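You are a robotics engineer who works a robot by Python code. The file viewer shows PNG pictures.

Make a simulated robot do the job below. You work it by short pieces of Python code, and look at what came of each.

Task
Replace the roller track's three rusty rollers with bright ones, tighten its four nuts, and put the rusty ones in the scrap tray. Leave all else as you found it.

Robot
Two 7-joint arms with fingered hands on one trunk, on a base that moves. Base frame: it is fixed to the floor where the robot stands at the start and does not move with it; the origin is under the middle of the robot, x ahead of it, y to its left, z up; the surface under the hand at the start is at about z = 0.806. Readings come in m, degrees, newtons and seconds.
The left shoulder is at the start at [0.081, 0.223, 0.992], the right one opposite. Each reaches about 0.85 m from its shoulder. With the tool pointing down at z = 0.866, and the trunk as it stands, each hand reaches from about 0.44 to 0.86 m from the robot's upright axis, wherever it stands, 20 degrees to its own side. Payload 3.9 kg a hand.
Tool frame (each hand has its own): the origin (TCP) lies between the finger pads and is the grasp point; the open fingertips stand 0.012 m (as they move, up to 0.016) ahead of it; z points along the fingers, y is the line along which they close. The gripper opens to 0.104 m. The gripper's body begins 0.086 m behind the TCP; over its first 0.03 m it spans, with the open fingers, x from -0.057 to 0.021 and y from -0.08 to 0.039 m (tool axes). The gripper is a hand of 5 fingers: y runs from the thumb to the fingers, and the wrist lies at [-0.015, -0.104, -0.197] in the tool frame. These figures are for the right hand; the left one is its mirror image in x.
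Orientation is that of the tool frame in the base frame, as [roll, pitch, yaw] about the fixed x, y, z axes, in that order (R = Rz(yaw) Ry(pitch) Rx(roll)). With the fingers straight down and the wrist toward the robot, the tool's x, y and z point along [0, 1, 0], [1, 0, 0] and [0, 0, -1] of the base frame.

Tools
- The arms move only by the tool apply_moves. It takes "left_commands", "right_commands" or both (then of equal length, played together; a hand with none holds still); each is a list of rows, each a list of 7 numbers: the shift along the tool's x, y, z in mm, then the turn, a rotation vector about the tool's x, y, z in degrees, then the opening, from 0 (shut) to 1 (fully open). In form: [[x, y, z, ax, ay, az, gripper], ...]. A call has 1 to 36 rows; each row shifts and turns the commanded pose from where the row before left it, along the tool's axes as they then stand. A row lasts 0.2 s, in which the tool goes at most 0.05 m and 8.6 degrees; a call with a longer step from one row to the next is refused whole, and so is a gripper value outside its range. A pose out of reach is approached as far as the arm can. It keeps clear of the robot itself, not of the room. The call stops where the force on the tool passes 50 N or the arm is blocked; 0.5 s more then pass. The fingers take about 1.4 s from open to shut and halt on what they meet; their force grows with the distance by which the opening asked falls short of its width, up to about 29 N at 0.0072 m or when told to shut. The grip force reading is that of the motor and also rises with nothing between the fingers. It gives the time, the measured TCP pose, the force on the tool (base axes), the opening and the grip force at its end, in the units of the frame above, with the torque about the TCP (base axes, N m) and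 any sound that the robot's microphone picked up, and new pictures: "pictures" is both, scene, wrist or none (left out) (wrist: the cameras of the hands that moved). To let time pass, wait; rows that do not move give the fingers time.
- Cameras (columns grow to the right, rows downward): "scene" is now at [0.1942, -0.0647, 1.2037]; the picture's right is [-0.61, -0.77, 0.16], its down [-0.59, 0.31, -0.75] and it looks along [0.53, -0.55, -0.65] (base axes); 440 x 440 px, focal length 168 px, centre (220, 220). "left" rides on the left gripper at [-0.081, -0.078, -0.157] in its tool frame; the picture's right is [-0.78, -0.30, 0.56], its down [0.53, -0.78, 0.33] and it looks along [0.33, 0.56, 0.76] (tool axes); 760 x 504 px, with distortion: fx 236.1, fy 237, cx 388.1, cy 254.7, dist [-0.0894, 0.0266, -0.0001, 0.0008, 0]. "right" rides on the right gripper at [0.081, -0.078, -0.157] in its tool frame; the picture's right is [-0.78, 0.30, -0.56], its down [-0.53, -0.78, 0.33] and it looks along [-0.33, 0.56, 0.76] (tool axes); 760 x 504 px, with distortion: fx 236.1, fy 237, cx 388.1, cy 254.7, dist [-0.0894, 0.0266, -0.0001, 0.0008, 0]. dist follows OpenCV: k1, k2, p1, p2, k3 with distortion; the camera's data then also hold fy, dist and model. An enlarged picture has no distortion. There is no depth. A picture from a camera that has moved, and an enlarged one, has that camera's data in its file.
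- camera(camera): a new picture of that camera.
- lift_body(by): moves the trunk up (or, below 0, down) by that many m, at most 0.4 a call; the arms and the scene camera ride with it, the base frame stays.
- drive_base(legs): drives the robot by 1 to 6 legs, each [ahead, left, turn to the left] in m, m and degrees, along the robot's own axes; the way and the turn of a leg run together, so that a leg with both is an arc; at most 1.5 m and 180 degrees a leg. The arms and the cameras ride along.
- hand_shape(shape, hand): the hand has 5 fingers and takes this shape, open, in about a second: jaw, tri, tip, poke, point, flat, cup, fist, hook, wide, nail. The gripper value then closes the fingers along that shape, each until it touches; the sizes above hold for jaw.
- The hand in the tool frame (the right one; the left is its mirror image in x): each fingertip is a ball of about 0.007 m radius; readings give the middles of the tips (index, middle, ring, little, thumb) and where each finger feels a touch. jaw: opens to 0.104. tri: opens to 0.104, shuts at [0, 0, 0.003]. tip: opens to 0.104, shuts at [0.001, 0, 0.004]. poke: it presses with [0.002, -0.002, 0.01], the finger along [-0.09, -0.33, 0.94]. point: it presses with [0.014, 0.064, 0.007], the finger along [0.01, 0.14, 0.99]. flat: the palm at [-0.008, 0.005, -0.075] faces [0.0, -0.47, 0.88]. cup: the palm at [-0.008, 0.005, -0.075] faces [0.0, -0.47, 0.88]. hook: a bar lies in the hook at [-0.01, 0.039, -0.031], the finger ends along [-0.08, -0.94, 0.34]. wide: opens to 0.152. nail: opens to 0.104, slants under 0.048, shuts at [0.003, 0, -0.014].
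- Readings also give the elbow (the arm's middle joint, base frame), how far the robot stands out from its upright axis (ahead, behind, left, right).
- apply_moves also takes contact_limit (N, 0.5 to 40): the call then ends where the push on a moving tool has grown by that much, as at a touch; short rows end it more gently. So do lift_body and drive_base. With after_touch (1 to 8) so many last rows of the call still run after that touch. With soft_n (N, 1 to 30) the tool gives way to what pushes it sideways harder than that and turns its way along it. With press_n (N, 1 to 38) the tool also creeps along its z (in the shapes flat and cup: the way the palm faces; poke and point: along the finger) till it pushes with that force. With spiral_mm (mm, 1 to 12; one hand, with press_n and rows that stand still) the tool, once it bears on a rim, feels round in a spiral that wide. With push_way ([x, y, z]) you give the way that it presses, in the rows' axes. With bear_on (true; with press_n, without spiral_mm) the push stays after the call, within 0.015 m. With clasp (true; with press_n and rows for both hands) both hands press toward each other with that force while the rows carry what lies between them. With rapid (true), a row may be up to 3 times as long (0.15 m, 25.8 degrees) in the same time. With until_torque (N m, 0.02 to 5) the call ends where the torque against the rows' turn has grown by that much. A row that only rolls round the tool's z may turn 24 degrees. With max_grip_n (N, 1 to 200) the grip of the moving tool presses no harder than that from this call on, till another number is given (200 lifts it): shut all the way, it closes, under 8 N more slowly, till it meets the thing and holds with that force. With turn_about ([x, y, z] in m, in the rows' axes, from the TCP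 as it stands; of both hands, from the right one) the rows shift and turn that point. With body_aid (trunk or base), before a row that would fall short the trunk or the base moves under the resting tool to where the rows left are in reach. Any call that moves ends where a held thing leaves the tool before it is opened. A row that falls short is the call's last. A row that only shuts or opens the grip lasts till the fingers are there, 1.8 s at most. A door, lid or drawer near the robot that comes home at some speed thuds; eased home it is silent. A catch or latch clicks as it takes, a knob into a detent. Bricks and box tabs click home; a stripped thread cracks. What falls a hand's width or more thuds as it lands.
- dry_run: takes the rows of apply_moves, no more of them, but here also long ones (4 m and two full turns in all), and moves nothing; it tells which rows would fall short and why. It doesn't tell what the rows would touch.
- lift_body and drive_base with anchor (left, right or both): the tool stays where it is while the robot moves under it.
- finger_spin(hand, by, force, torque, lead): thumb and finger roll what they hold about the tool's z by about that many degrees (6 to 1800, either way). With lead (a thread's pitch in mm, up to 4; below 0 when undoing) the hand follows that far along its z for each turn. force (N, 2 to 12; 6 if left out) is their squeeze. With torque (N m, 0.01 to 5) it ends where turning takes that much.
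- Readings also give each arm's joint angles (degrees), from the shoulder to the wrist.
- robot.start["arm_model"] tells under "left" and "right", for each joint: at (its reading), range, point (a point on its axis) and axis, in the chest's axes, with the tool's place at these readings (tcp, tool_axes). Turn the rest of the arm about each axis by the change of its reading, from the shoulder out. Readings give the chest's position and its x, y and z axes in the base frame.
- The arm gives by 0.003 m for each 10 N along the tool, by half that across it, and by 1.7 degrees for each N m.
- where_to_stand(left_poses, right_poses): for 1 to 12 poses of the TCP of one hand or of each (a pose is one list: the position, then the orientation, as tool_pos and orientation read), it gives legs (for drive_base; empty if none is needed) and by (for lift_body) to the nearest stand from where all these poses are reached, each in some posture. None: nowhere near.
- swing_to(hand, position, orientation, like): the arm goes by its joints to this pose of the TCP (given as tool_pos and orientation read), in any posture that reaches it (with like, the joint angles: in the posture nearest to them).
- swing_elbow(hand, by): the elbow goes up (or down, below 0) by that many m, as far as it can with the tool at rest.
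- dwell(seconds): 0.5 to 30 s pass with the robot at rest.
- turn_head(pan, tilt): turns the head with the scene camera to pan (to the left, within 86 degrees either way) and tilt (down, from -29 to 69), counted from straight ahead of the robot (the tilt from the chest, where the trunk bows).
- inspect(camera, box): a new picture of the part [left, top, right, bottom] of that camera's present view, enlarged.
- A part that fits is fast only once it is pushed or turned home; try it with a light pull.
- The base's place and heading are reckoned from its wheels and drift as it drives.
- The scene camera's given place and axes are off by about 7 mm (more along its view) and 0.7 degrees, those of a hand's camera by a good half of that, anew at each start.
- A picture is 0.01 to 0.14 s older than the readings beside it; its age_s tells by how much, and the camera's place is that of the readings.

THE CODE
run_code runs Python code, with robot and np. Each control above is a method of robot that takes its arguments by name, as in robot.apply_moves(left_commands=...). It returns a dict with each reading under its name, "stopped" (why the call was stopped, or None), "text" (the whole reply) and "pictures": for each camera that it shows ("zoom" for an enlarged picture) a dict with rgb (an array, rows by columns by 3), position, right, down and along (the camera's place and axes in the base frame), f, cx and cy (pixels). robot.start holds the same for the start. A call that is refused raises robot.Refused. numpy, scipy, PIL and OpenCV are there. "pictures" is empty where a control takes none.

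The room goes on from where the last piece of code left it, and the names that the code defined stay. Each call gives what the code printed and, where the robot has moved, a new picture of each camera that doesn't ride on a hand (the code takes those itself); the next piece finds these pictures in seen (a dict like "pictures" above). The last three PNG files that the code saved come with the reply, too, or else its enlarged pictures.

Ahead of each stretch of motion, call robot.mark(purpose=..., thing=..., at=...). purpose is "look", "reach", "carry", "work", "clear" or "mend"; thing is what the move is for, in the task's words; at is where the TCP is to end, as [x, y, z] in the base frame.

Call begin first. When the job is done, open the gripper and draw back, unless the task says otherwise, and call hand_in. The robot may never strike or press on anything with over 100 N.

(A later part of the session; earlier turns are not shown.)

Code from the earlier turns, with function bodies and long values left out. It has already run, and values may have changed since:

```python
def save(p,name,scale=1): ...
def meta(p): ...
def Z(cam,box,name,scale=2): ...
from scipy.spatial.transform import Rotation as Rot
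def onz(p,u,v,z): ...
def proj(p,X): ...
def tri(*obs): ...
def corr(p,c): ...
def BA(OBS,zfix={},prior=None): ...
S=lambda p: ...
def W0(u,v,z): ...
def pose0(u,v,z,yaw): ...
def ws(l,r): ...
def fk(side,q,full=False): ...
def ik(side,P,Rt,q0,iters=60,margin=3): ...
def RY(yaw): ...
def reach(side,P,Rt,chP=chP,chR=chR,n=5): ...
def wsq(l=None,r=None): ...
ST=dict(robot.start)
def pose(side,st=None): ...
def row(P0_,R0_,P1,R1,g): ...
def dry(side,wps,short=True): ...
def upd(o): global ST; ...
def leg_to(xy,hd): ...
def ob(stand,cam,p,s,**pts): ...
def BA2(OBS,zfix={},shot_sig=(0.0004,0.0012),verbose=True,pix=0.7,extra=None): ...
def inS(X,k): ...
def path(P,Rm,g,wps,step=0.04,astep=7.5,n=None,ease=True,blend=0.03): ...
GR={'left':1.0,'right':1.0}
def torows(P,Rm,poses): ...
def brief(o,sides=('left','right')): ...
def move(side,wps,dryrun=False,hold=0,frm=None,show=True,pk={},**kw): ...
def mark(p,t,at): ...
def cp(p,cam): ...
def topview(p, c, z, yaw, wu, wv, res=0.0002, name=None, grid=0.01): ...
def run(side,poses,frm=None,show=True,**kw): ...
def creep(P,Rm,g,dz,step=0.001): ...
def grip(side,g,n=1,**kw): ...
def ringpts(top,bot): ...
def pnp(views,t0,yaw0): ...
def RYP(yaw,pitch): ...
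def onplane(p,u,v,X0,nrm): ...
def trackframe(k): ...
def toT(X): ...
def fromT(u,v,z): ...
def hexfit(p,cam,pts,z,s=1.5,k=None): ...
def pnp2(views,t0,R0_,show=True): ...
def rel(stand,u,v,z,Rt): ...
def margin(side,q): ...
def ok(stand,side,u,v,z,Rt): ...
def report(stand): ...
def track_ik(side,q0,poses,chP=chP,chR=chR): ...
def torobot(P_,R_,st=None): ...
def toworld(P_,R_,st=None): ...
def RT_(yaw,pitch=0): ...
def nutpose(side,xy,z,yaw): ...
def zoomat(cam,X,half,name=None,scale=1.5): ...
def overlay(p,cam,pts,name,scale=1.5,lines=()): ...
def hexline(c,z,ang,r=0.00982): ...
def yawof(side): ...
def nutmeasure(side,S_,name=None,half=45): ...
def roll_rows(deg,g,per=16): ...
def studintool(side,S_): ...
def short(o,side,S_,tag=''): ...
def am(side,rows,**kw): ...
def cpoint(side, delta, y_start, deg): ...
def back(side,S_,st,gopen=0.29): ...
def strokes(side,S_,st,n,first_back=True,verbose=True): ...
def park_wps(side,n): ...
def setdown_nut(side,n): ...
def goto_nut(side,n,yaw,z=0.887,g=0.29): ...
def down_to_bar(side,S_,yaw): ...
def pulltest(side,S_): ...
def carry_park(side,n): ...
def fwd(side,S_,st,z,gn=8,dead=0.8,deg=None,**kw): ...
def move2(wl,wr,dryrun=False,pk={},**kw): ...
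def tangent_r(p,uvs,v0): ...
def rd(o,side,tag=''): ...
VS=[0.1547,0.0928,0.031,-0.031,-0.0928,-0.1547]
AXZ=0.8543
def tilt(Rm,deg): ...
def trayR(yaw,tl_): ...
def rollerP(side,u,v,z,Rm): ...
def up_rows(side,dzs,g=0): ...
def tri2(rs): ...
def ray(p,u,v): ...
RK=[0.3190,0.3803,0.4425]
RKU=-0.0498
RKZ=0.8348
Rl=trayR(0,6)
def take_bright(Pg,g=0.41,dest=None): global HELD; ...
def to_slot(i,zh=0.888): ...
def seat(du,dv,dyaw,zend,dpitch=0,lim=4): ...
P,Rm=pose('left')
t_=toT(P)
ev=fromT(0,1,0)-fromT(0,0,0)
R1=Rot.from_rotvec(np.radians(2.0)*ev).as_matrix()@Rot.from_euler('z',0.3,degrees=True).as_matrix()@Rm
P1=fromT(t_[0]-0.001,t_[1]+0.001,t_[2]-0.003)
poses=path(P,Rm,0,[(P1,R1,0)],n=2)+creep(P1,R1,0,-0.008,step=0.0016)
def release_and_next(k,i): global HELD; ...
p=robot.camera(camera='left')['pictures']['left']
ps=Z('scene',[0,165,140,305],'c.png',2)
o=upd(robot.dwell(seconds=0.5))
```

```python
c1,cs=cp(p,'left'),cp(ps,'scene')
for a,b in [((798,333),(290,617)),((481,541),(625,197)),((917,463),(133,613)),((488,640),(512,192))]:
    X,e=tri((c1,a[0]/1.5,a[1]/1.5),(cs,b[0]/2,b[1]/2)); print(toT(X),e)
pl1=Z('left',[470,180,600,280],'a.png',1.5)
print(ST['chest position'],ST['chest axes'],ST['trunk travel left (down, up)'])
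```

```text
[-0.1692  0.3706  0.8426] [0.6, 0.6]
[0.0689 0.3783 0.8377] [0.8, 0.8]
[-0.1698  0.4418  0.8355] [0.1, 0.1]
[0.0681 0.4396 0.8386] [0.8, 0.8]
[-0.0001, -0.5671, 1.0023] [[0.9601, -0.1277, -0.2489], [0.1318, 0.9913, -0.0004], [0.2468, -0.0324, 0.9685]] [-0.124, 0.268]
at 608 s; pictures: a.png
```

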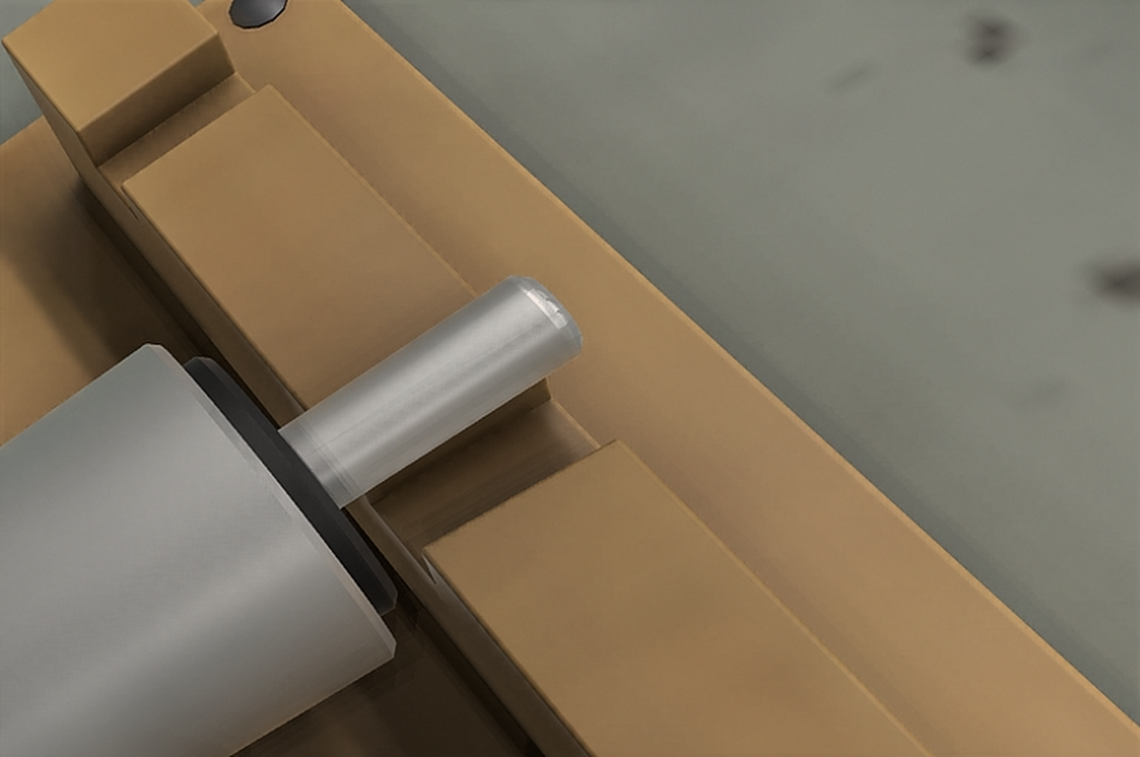

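```python
mark('mend','bright roller',fromT(-0.0495,0.3755,0.8405))
o=am('left',[[0,0,0,0,0,0,0.44]]); rd(o,'left')
p=robot.camera(camera='left')['pictures']['left']; save(p,'l.png',1.5)
ps=Z('scene',[0,165,140,305],'c.png',2)
```

```text
t 609.5 T [-0.0507  0.3802  0.8624] rpy [174.0, 0.1, -7.8] F [-0.18, 0.2, 1.1] Tq [0.0, 0.0, -0.04] w 0.0448 gf 0.0 
    tips [[-8.7, 29.6, 4.2], [9.1, 30.0, 4.1], [-0.2, -30.8, 3.2]] touch None  {}
at 610 s; pictures: scene, l.png, c.png
```

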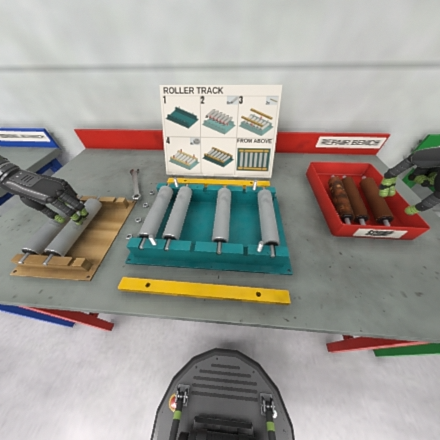

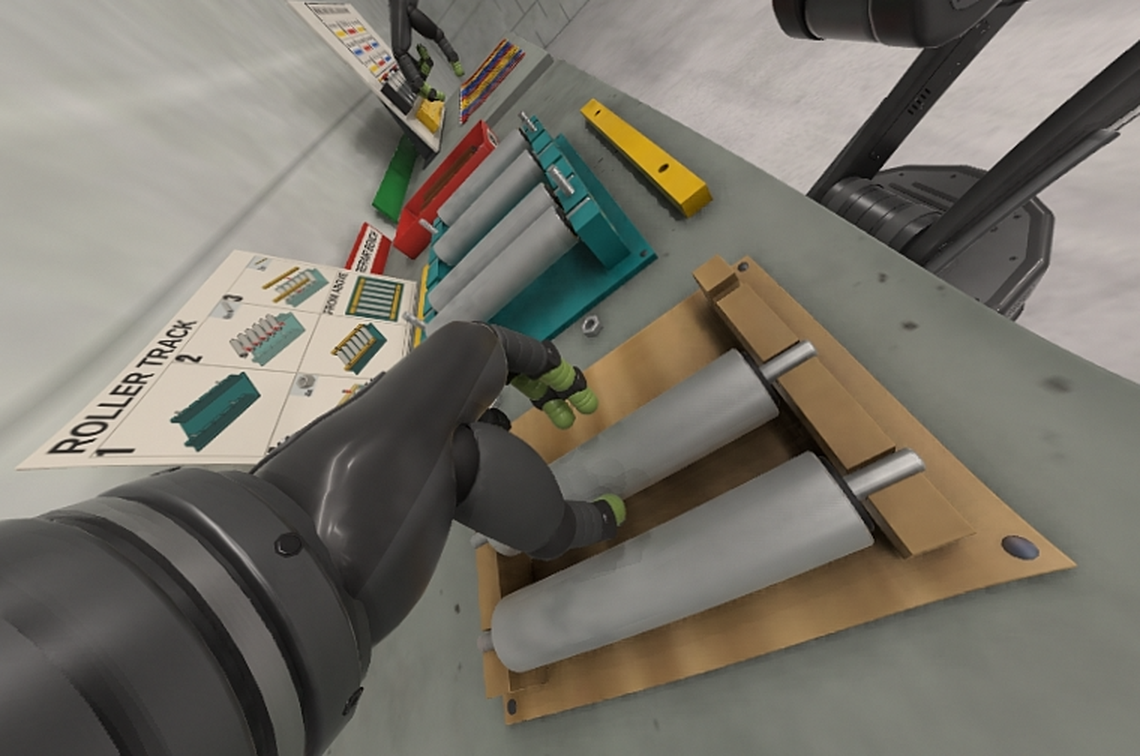

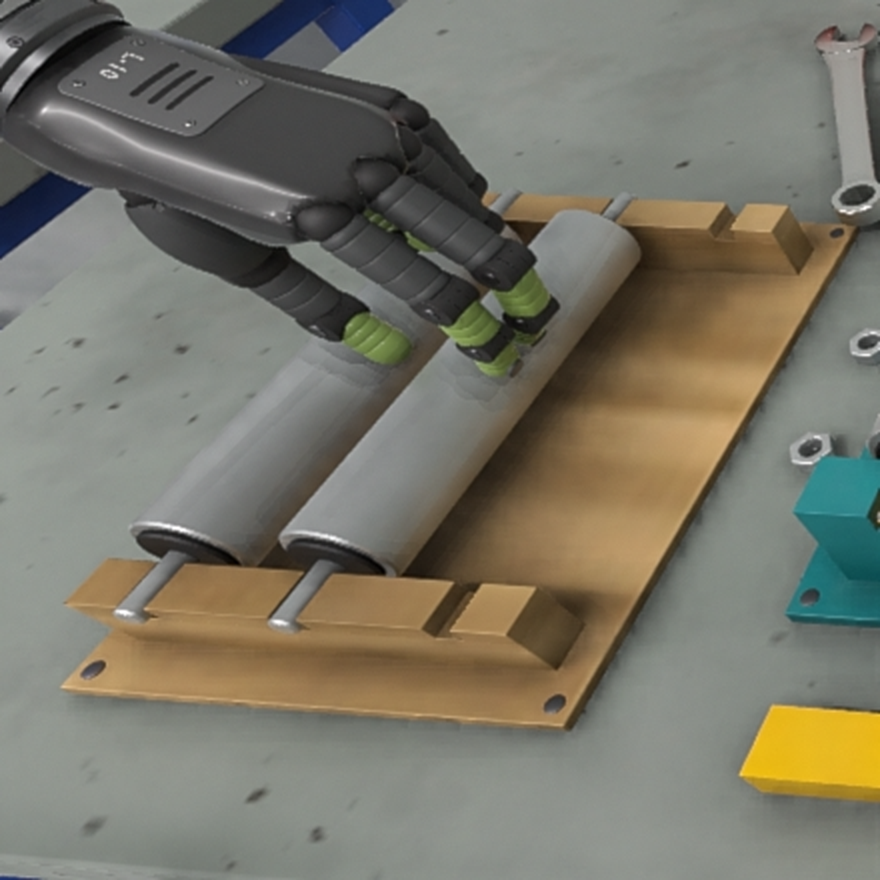

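```python
RKZ=0.8335; Rl2=trayR(0,2)
def take_bright2(k,dest,g=0.41,dv=-0.001):
    global HELD
    Pg=fromT(RKU,RK[k]+dv,RKZ+0.002)
    poses=path(*pose('left'),GR['left'],[(Pg+[0,0,0.018],Rl2,g),(Pg+[0,0,0.001],Rl2,g)],step=0.005,ease=False,blend=0.004)
    o=run('left',poses,contact_limit=5); rd(o,'left','down')
    P,Rm=pose('left')
    if P[2]-Pg[2]>0.005: print('not down'); return False
    d=Rm.T@(fromT(RKU,RK[k],RKZ+0.0015)-P)*1000
    o=am('left',[list(d*0.6)+[0,0,0,0.37],list(d*0.4)+[0,0,0,0.34],[0,0,0,0,0,0,0]],max_grip_n=18); rd(o,'left','shut')
    HELD=dict(P=pose('left')[0],R=pose('left')[1],v=RK[k])
    if o['stopped'] or HELD['P'][2]>RKZ+0.0037: print('too high'); return False
    mark('carry','bright roller',dest)
    o=am('left',up_rows('left',[3,6,9],g=0),contact_limit=15); rd(o,'left','up')
    return (not o['stopped']) and o['left_grip_width']>0.032
print(take_bright2(1,rollerP('left',0,VS[2],AXZ+0.003,Rl)))
p=robot.camera(camera='left')['pictures']['left']; save(p,'l.png',1.5)
```

```text
t 611.1 stopped None {}
  left [0.4849, -0.1871, 0.8324] [178.0, 0.1, -7.8] F [-0.7, -0.8, 0.2] T [0.01, -0.02, 0.02] w 0.0426 gf 0.1 {}
    q [104.4, 74.5, -83.7, 75.0, 127.4, -94.7, -86.0]
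    err mm [ 1.981  -0.7831 -4.1   ] deg [ 0.0135  0.0991 -0.0631] {"left joints allow a turn about the tool's z of": [90.0, -250.0]}
    tips [[-0.0094, 0.0286, 0.004], [0.0095, 0.0285, 0.0043], [0.0254, -0.0061, -0.0561], [0.0366, -0.0076, -0.0622], [-0.0006, -0.0295, 0.0032]]
down t 611.1 T [-0.0477  0.3788  0.8324] rpy [178.0, 0.1, -7.8] F [-0.7, -0.8, 0.2] Tq [0.01, -0.02, 0.02] w 0.0426 gf 0.1 
    tips [[-9.4, 28.6, 4.0], [9.5, 28.5, 4.3], [-0.6, -29.5, 3.2]] touch None  {}
shut t 613.0 T [-0.0508  0.3798  0.835 ] rpy [178.0, 0.1, -7.8] F [-0.5, 0.0, -0.4] Tq [-0.01, 0.0, -0.03] w 0.0339 gf 17.8 
    tips [[-8.9, 23.4, 4.5], [9.6, 24.8, 3.7], [-1.8, -23.3, 2.9]] touch [[-0.0092, 0.0203, 0.0029], [0.0088, 0.0194, 0.0031], None, None, [0.0, -0.0187, 0.001]]  {}
up t 615.0 T [-0.0503  0.381   0.8524] rpy [178.0, 0.1, -7.8] F [0.3, 0.2, -5.0] Tq [-0.01, 0.0, -0.04] w 0.0339 gf 17.9 
    tips [[-8.9, 23.4, 4.5], [9.6, 24.8, 3.7], [-1.8, -23.3, 2.9]] touch [[-0.0092, 0.0202, 0.0033], [0.0083, 0.0196, 0.0034], None, None, [0.0003, -0.0199, 0.0003]]  {}
True
at 615 s; pictures: scene, l.png
```

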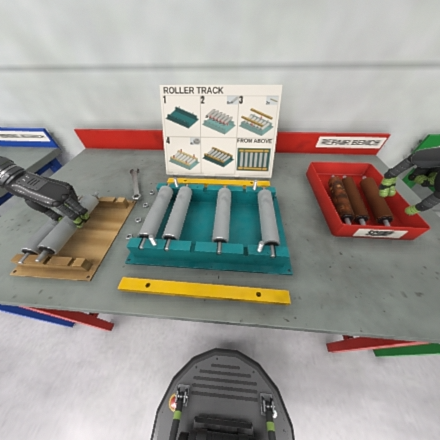

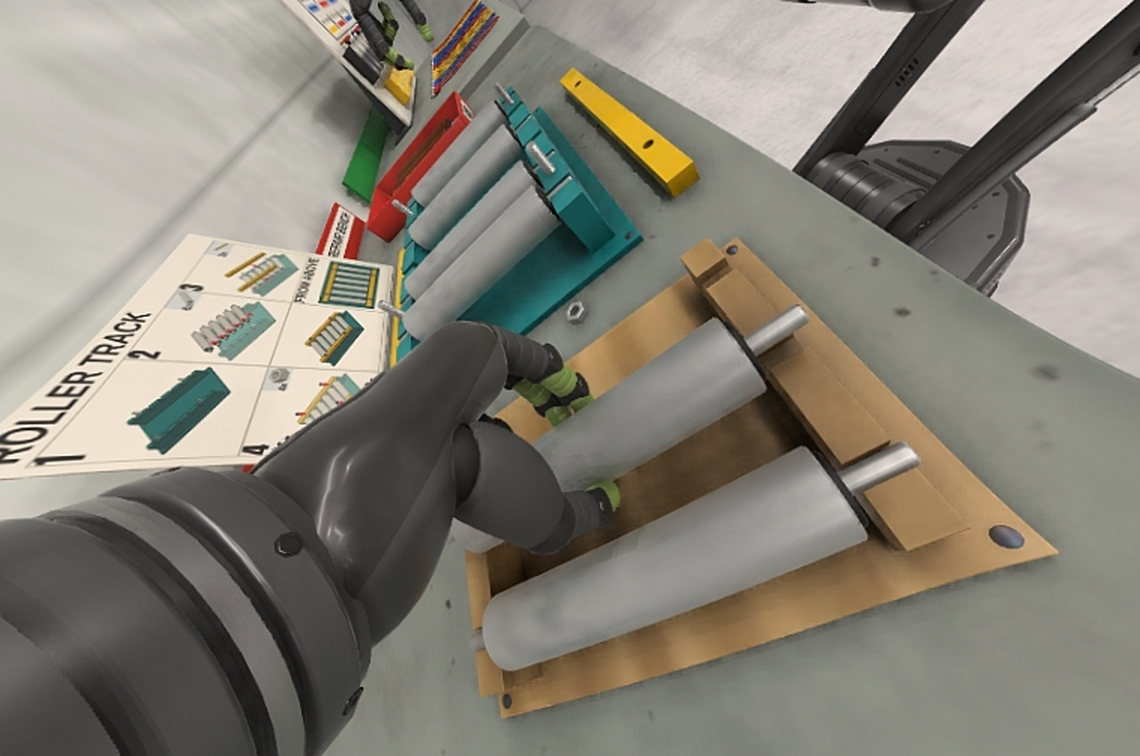

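```python
Pd,o=to_slot(2,zh=0.888)
pl1=Z('left',[440,150,620,290],'a.png',1.5)
pl2=Z('left',[270,320,360,400],'b.png',1.5)
ps=Z('scene',[140,160,240,260],'c.png',2)
```

```text
t 619.1 stopped None {}
  left [0.4861, -0.5395, 0.887] [173.9, 0.0, -7.3] F [-1.1, 0.4, -4.3] T [0.02, -0.02, 0.01] w 0.0338 gf 17.9 {'left_touch': [[-0.0079, 0.0192, 0.0033], [0.0093, 0.02, 0.0021], None, None, [0.0001, -0.019, 0.0008]]}
    q [111.0, 43.9, -84.1, 94.1, 123.2, -66.5, -42.5]
    err mm [ 1.7774 -0.9755 -1.    ] deg [-0.0991  0.0131  0.4369] new keys {'left_touch': [[-0.0079, 0.0192, 0.0033], [0.0093, 0.02, 0.0021], None, None, [0.0001, -0.019, 0.0008]], "left joints allow a turn about the tool's z of": [130.0, -230.0]}
 t 619.1 T [0.0009 0.0298 0.887 ] rpy [173.9, 0.0, -7.3] F [-1.1, 0.4, -4.3] Tq [0.02, -0.02, 0.01] w 0.0338 gf 17.9 
    tips [[-8.2, 24.0, 4.1], [9.3, 23.3, 2.8], [-1.8, -23.3, 2.9]] touch [[-0.0079, 0.0192, 0.0033], [0.0093, 0.02, 0.0021], None, None, [0.0001, -0.019, 0.0008]]  {}
dest [-0.001   0.0305  0.8558]
at 619 s; pictures: scene, a.png, b.png, c.png
```

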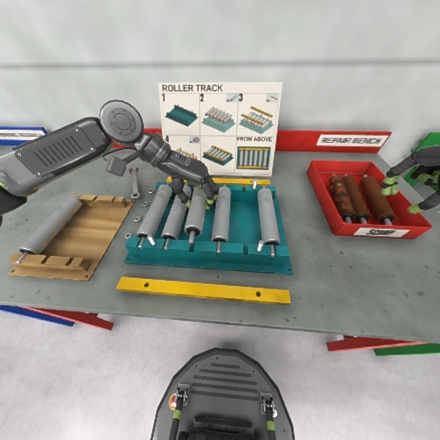

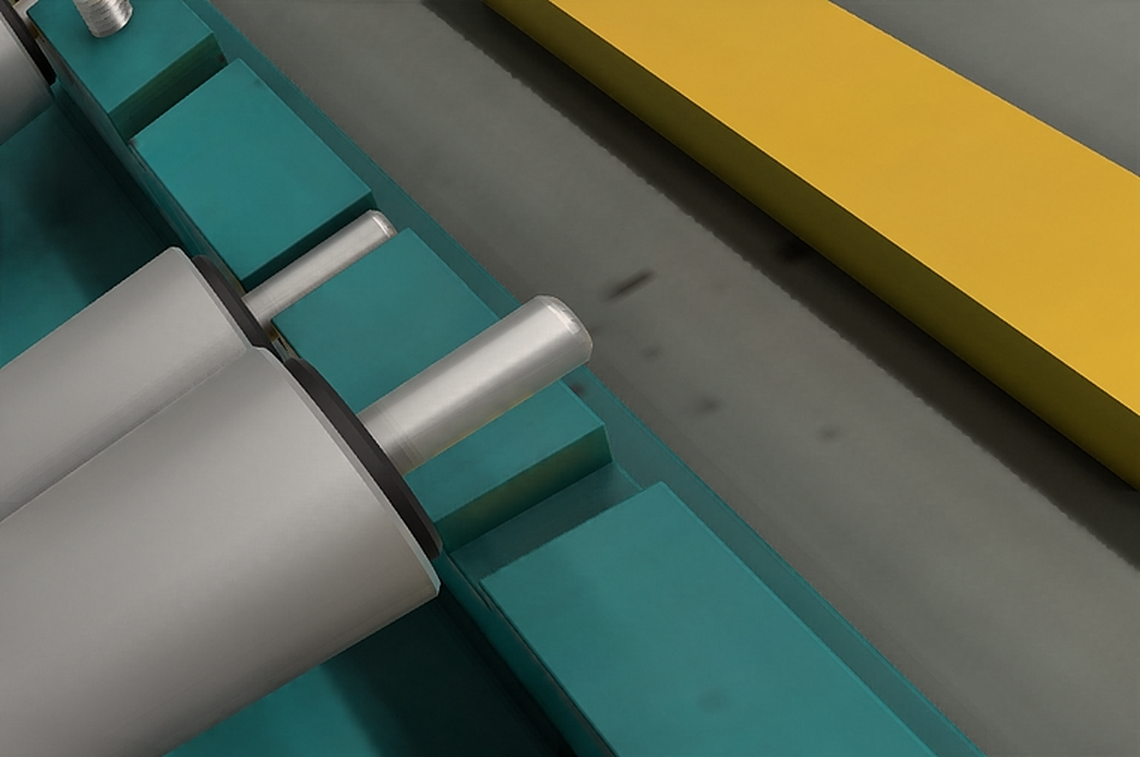

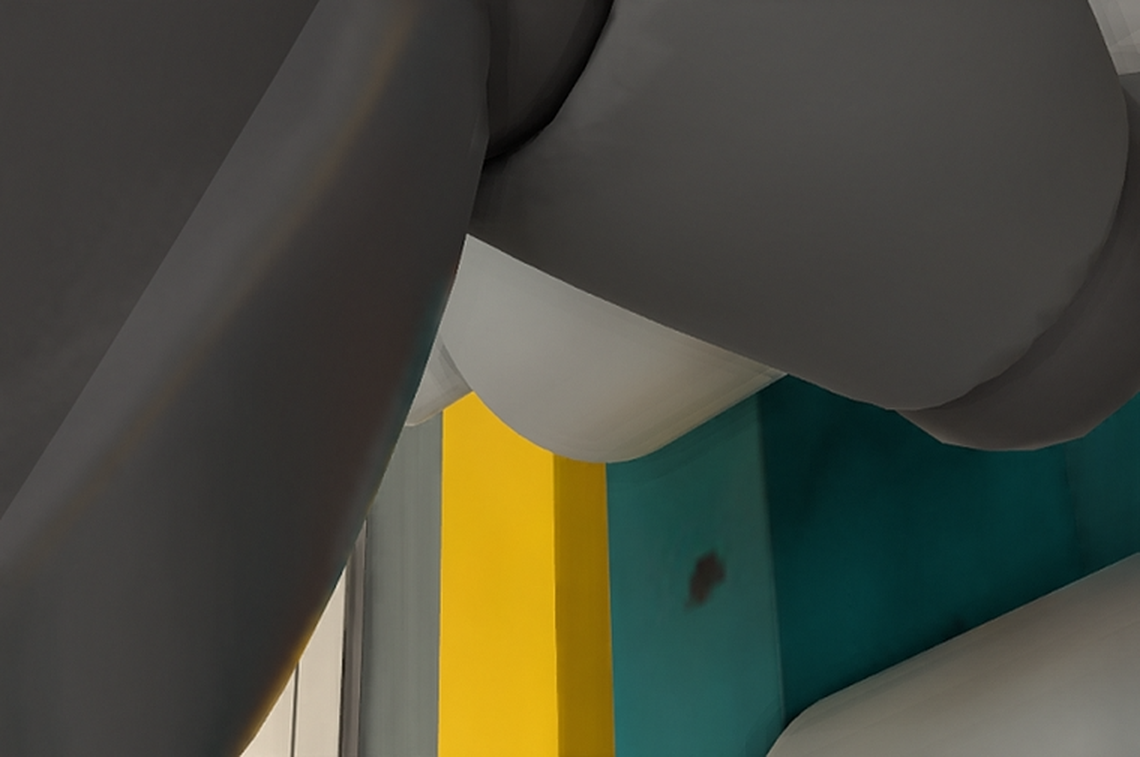

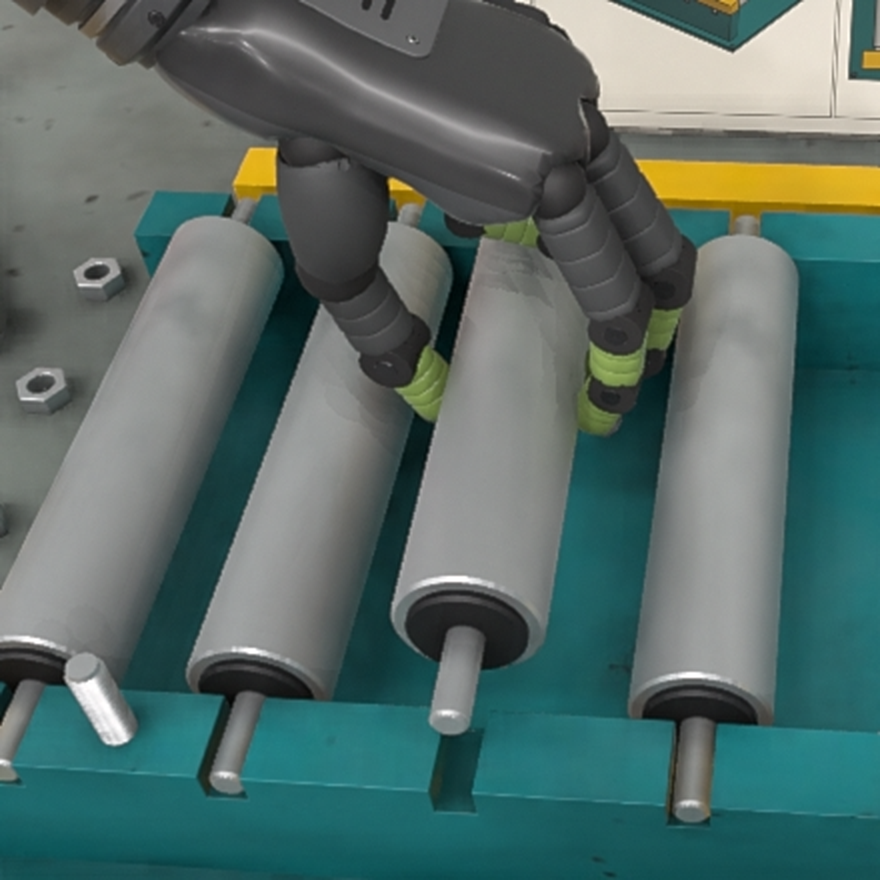

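```python
from scipy.optimize import least_squares
def cylfit(obs,v0,z0):
    rs=[ray(c,u/s,v/s) for c,s,pts in obs for u,v in pts]
    def res(x):
        A=fromT(-0.11,x[0],x[1]); B=fromT(0.11,x[2],x[3]); d=(B-A)/np.linalg.norm(B-A); r=[]
        for o_,e in rs:
            n=np.cross(d,e); n/=np.linalg.norm(n); r.append(abs((o_-A)@n)-x[4])
        return np.r_[r,(x[4]-0.0203)*0.5]*1000
    s=least_squares(res,[v0,z0,v0,z0,0.0205]); return s.x.round(4),s.fun.round(1)
c1,c2,cs=cp(pl1,'left'),cp(pl2,'left'),cp(ps,'scene')
print(cylfit([(cs,2,[(393,600),(436,421),(474,262),(545,630),(578,437)]),(c1,1.5,[(0,521),(248,348),(165,755),(436,596)]),(c2,1.5,[(662,448),(785,376)])],0.03,0.885))
X,e=tri((c1,566/1.5,326/1.5),(cs,449/2,720/2)); print('near tip',toT(X),e, toT(onz(c1,566/1.5,326/1.5,X[2])))
print('slot L',[toT(onz(c1,u/1.5,v/1.5,0.8603)) for u,v in[(604,426),(661,483),(480,582)]],'seated tip4',toT(onz(c1,386/1.5,224/1.5,AXZ)))
print('slot S',[toT(onz(cs,u/2,v/2,0.8603)) for u,v in[(431,793),(473,796)]])
```

```text
(array([0.0273, 0.8873, 0.0323, 0.8859, 0.0203]), array([-0.1,  0. ,  0.2, -0.4,  0.5, -0.1, -0. , -0. , -0.1,  0. , -0. , -0. ]))
near tip [-0.1193  0.0273  0.8888] [0.9, 0.9] [-0.1198  0.0281  0.8888]
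slot L [array([-0.1216,  0.0269,  0.8603]), array([-0.1217,  0.0385,  0.8603]), array([-0.0966,  0.0384,  0.8603])] seated tip4 [-0.1212 -0.0316  0.8543]
slot S [array([-0.1231,  0.035 ,  0.8603]), array([-0.1232,  0.0239,  0.8603])]
at 619 s; pictures: none, as the robot has not moved
```

```python
o=seat(-0.0016,0.0018,-1.0,0.852,lim=5.5)
pl1=Z('left',[440,150,620,290],'a.png',1.5)
pl2=Z('left',[270,320,360,400],'b.png',1.5)
ps=Z('scene',[140,160,240,260],'c.png',2)
```

```text
t 622.4 stopped None {}
  left [0.4837, -0.5377, 0.8536] [173.9, 0.1, -8.5] F [-0.8, -2.8, -3.1] T [-0.01, 0.01, 0.03] w 0.0344 gf 17.8 {'left_touch': [[-0.0079, 0.0191, 0.0032], [0.0091, 0.0193, 0.0032], None, None, [-0.0002, -0.0189, 0.0011]]}
    q [107.0, 44.5, -85.2, 94.9, 121.9, -64.1, -45.7]
    err mm [-1.0569 -0.199   1.6   ] deg [ 0.0146  0.0989 -0.2   ] {'left_touch': [[-0.0079, 0.0191, 0.0032], [0.0091, 0.0193, 0.0032], None, None, [-0.0002, -0.0189, 0.0011]], "left joints allow a turn about the tool's z of": [130.0, -200.0]}
    tips [[-0.0082, 0.024, 0.0041], [0.0093, 0.0233, 0.0028], [0.0249, -0.0052, -0.0644], [0.0372, -0.0061, -0.0704], [-0.0003, -0.0245, 0.0031]]
 t 622.4 T [-0.0017  0.0312  0.8536] rpy [173.9, 0.1, -8.5] F [-0.8, -2.8, -3.1] Tq [-0.01, 0.01, 0.03] w 0.0344 gf 17.8 
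    tips [[-8.2, 24.0, 4.1], [9.3, 23.3, 2.8], [-0.3, -24.5, 3.1]] touch [[-0.0079, 0.0191, 0.0032], [0.0091, 0.0193, 0.0032], None, None, [-0.0002, -0.0189, 0.0011]]  {}
at 622 s; pictures: scene, a.png, b.png, c.png
```

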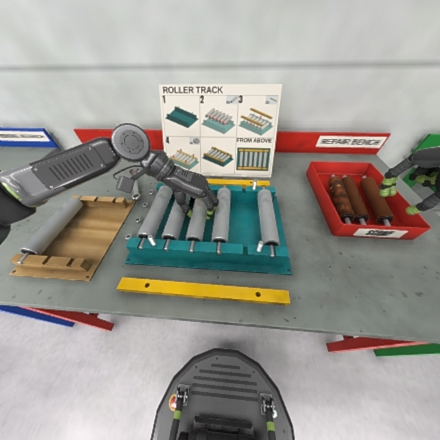

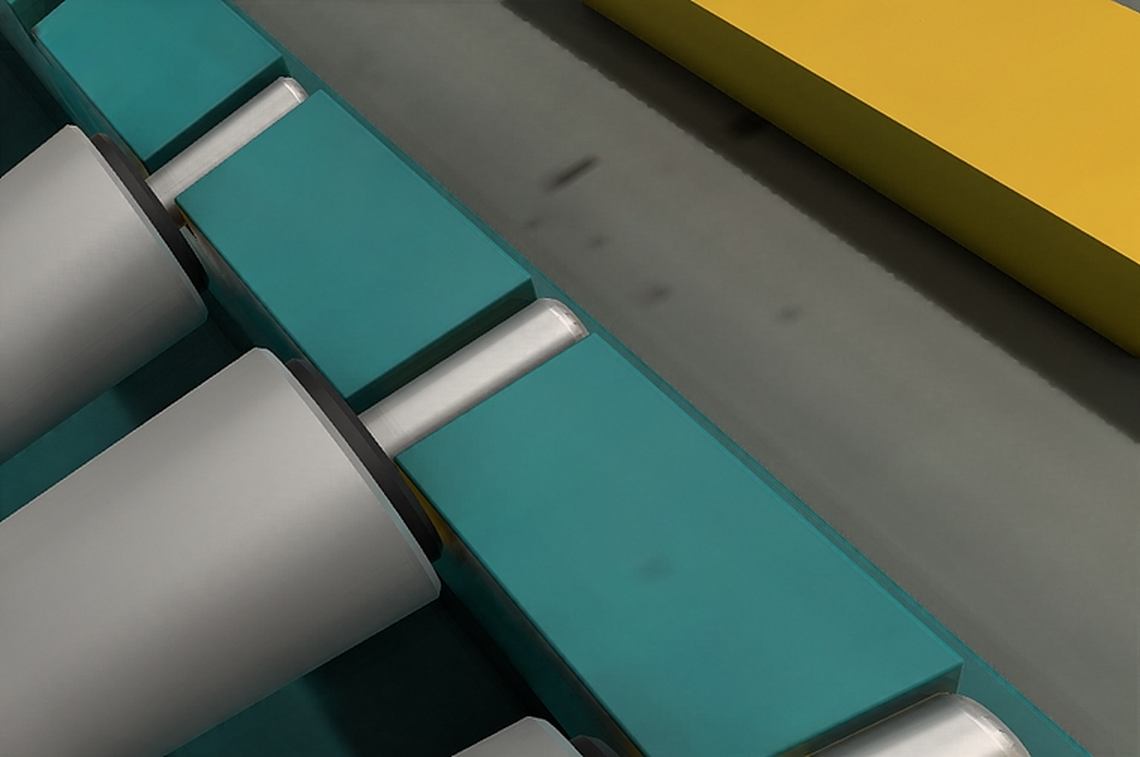

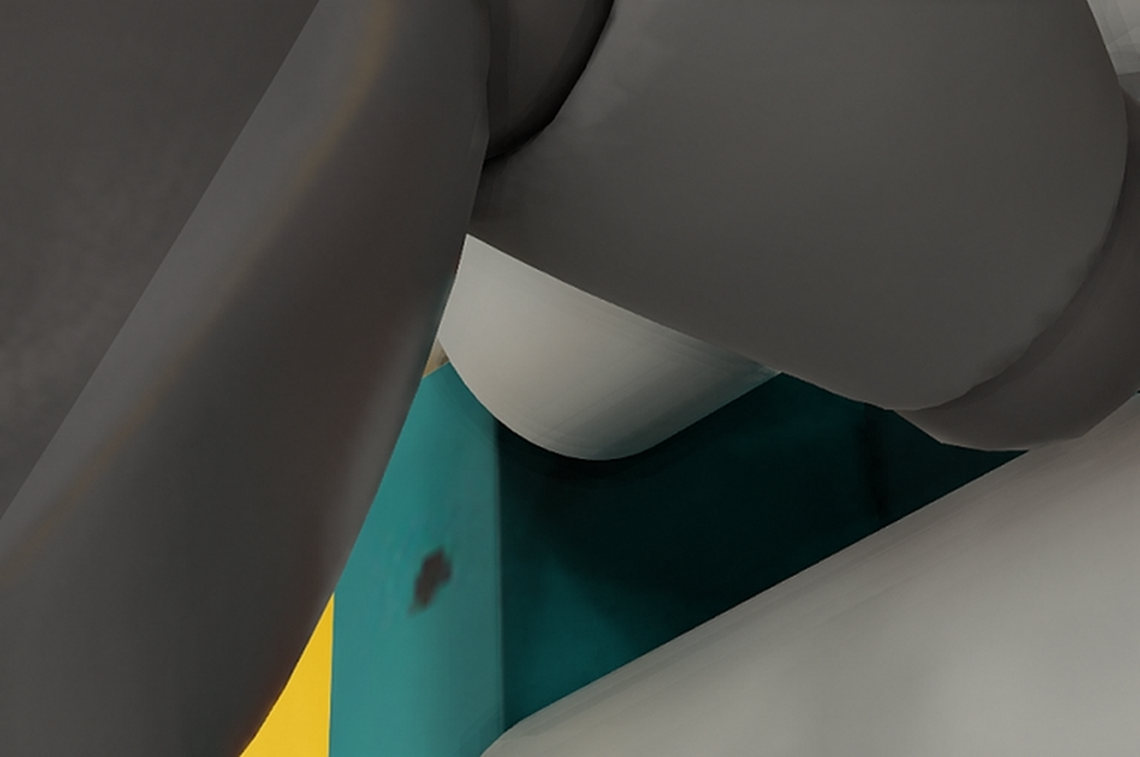

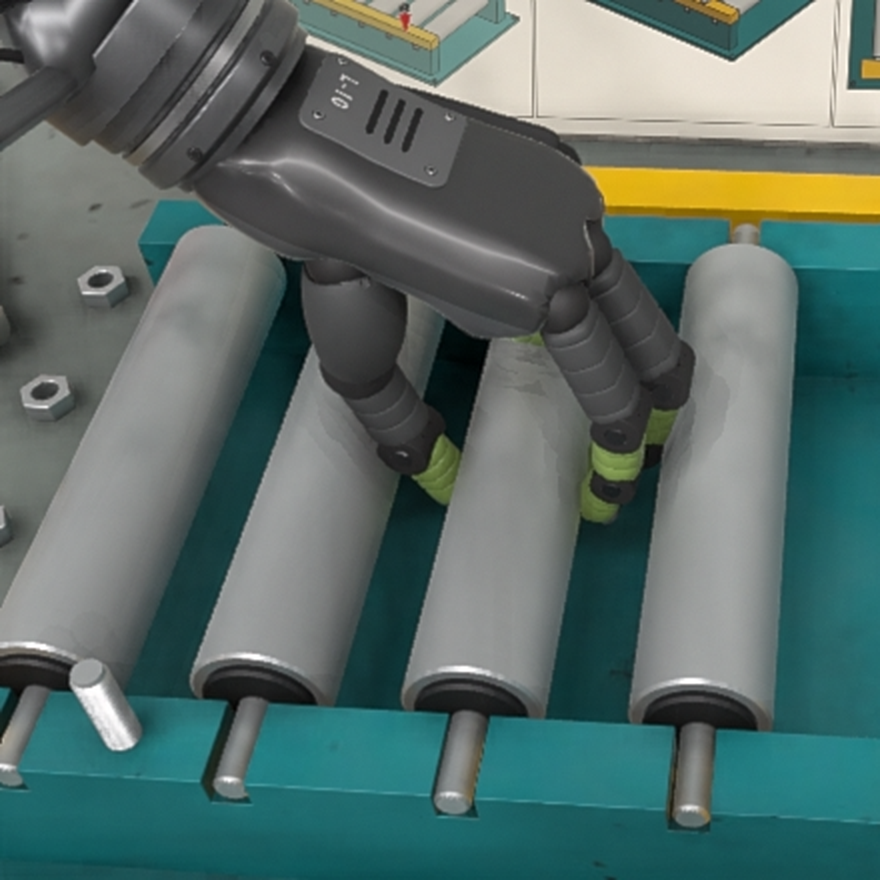

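```python
def let_go():
    P,Rm=pose('left')
    mark('clear','bright roller',P+[0,0,0.05])
    o=am('left',[[0,0,0,0,0,0,0.365]]); rd(o,'left','open')
    r=up_rows('left',[2,3,5],g=0.39); r[0][6]=0.385
    o=am('left',r); rd(o,'left','rise'); return o
o=let_go()
P,Rm=pose('left')
Pg=fromT(RKU,RK[2]-0.001,RKZ+0.002)
mark('reach','bright roller',Pg)
wps=[(P+[0,0,0.02],Rm,0.39),(P+[0,0,0.055],Rl,0.40),(fromT(-0.025,0.22,0.925),Rl2,0.42),(Pg+[0,0,0.065],Rl2,0.45),(Pg+[0,0,0.036],Rl2,0.45)]
move('left',wps,pk=dict(blend=0.015),dryrun=True)
o=move('left',wps,pk=dict(blend=0.015),hold=1)
if not o['stopped']: print(take_bright2(2,rollerP('left',0,VS[4],AXZ+0.003,Rl),g=0.45,dv=0))
p=robot.camera(camera='left')['pictures']['left']; save(p,'l.png',1.5)
ps=Z('scene',[120,160,300,290],'c.png',2)
```

```text
open t 623.0 T [-0.0018  0.0315  0.8531] rpy [173.9, 0.0, -8.5] F [-0.23, -1.24, -1.05] Tq [-0.08, 0.02, 0.05] w 0.0359 gf 0.0 
    tips [[-9.2, 26.2, 4.2], [9.0, 25.3, 4.6], [0.4, -25.2, 2.6]] touch [[-0.0094, 0.0196, 0.0032], [0.0096, 0.0475, -0.0045], None, None, [-0.0002, -0.0416, -0.0153]]  {}
rise t 624.1 T [-0.0001  0.0332  0.863 ] rpy [174.0, 0.1, -8.6] F [-0.2, -0.3, 0.7] Tq [-0.02, 0.0, 0.02] w 0.0402 gf 0.1 
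    tips [[-8.1, 26.8, 4.7], [9.0, 27.4, 3.8], [-0.3, -27.7, 2.1]] touch None  {}
15 rows: every row is in reach
left fingertips at the last pose, as now bent (base frame): [[0.477, -0.151, 0.868], [0.495, -0.154, 0.868], [0.515, -0.122, 0.936], [0.527, -0.122, 0.941], [0.493, -0.099, 0.867]]
t 627.7 stopped None {}
  left [0.4907, -0.1251, 0.8707] [177.8, -0.2, -7.4] F [0.4, 0.1, -0.4] T [-0.01, 0.01, 0.0] w 0.0461 gf 0.0 {}
    q [109.4, 72.1, -82.2, 59.7, 125.0, -106.8, -92.5]
    err mm [-0.5926 -0.4168 -0.8   ] deg [-0.2246 -0.1719  0.3365] new keys {"left joints allow a turn about the tool's z of": [20.0, -260.0]}
t 630.4 stopped None {}
  left [0.4905, -0.125, 0.8362] [178.2, -0.1, -7.9] F [0.3, 0.4, 0.4] T [0.03, -0.04, -0.02] w 0.0461 gf 0.1 {}
    q [104.8, 73.0, -82.5, 61.0, 125.0, -103.2, -95.5]
    err mm [-0.9272 -1.3077 -0.3   ] deg [ 0.1845 -0.1263 -0.163 ] {"left joints allow a turn about the tool's z of": [70.0, -260.0]}
    tips [[-0.0087, 0.0302, 0.0045], [0.0079, 0.0301, 0.0034], [0.0245, -0.007, -0.0554], [0.0358, -0.0083, -0.062], [0.0003, -0.0311, 0.0027]]
down t 630.4 T [-0.0505  0.4411  0.8362] rpy [178.2, -0.1, -7.9] F [0.3, 0.4, 0.4] Tq [0.03, -0.04, -0.02] w 0.0461 gf 0.1 
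    tips [[-8.7, 30.2, 4.5], [7.9, 30.1, 3.4], [0.3, -31.1, 2.7]] touch None  {}
shut t 631.8 T [-0.0518  0.4426  0.8361] rpy [178.2, -0.1, -7.9] F [-0.1, -0.6, 0.7] Tq [0.02, 0.02, -0.04] w 0.0349 gf 17.9 
    tips [[-7.6, 24.6, 5.0], [9.5, 24.6, 4.1], [-0.1, -23.8, 2.2]] touch [[-0.0078, 0.0195, 0.004], [0.0092, 0.0195, 0.003], None, None, [-0.0006, -0.0189, 0.0033]]  {}
up t 633.1 T [-0.0504  0.4456  0.8526] rpy [178.2, -0.1, -7.9] F [0.2, 0.0, -4.3] Tq [-0.01, 0.01, -0.02] w 0.0345 gf 17.4 
    tips [[-7.6, 24.6, 5.0], [9.5, 24.6, 4.1], [-0.1, -23.8, 2.2]] touch [[-0.0077, 0.0208, 0.0032], [0.0089, 0.0198, 0.0032], None, None, [0.0007, -0.0185, 0.0033]]  {}
True
at 633 s; pictures: scene, l.png, c.png
```

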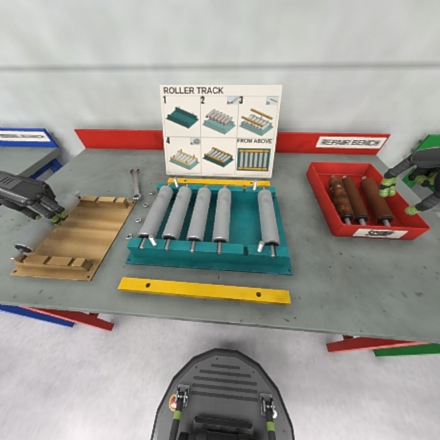

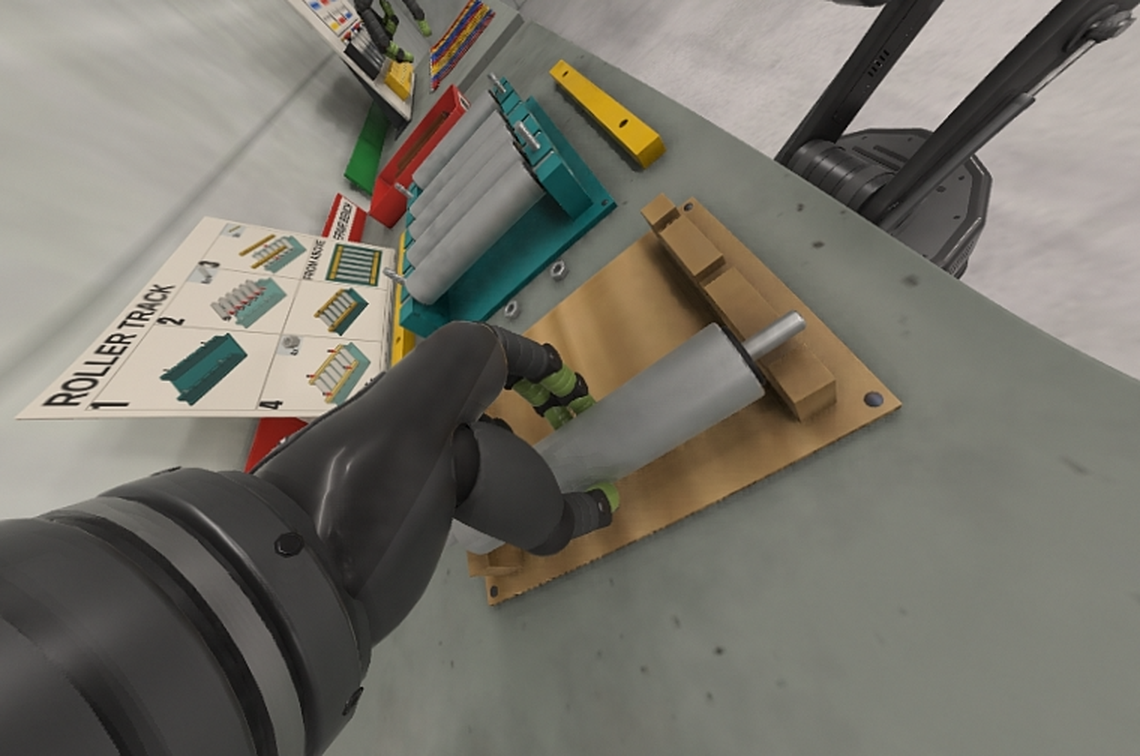

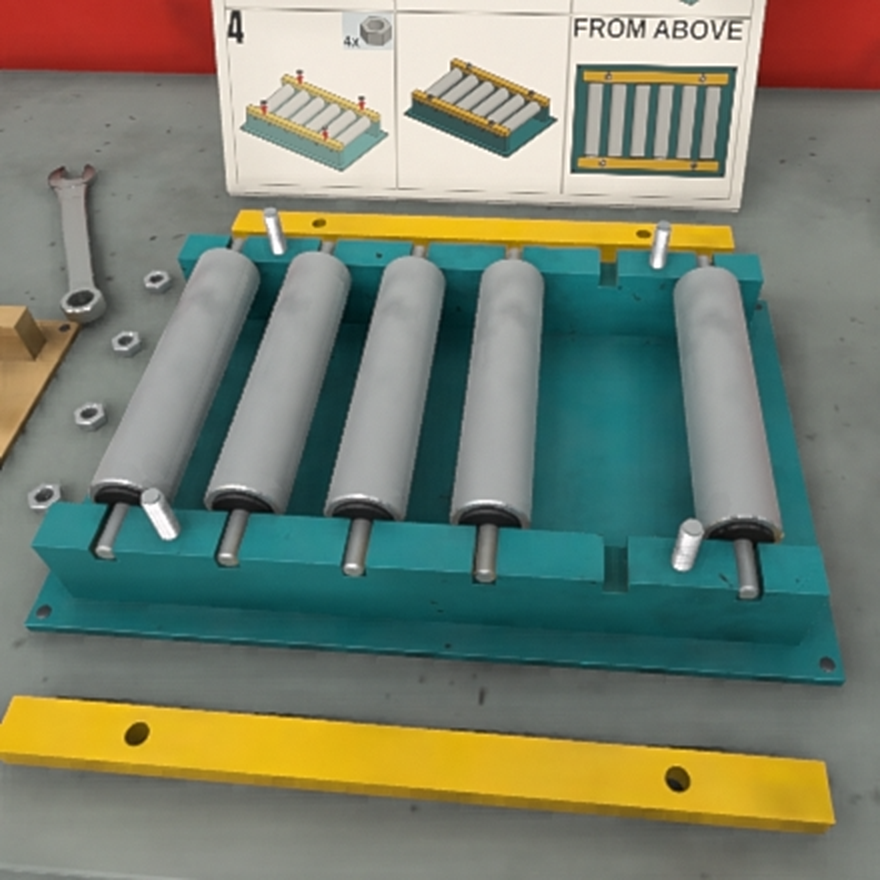

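```python
Rl=trayR(-0.7,6)
Pd,o=to_slot(4,zh=0.888)
pl1=Z('left',[440,150,620,290],'a.png',1.5)
pl2=Z('left',[270,320,360,400],'b.png',1.5)
ps=Z('scene',[195,165,295,265],'c.png',2)
```

```text
t 638.6 stopped None {}
  left [0.4674, -0.6628, 0.889] [174.0, 0.1, -8.5] F [1.1, -0.4, -5.3] T [0.01, 0.0, 0.0] w 0.0344 gf 17.8 {'left_touch': [[-0.008, 0.0202, 0.0039], [0.0089, 0.0199, 0.0019], None, None, [-0.0003, -0.0188, 0.0033]]}
    q [112.8, 26.5, -87.6, 88.8, 119.6, -58.8, -33.1]
    err mm [ 0.6174 -2.3687  1.    ] deg [ 0.0147  0.0989 -0.0631] new keys {'left_touch': [[-0.008, 0.0202, 0.0039], [0.0089, 0.0199, 0.0019], None, None, [-0.0003, -0.0188, 0.0033]], "left joints allow a turn about the tool's z of": [110.0, -210.0]}
 t 638.6 T [-0.001  -0.0949  0.889 ] rpy [174.0, 0.1, -8.5] F [1.1, -0.4, -5.3] Tq [0.01, 0.0, 0.0] w 0.0344 gf 17.8 
    tips [[-7.6, 24.6, 5.0], [9.5, 24.6, 4.1], [-0.1, -23.8, 2.2]] touch [[-0.008, 0.0202, 0.0039], [0.0089, 0.0199, 0.0019], None, None, [-0.0003, -0.0188, 0.0033]]  {}
dest [-0.002  -0.0927  0.8569]
at 639 s; pictures: scene, a.png, b.png, c.png
```

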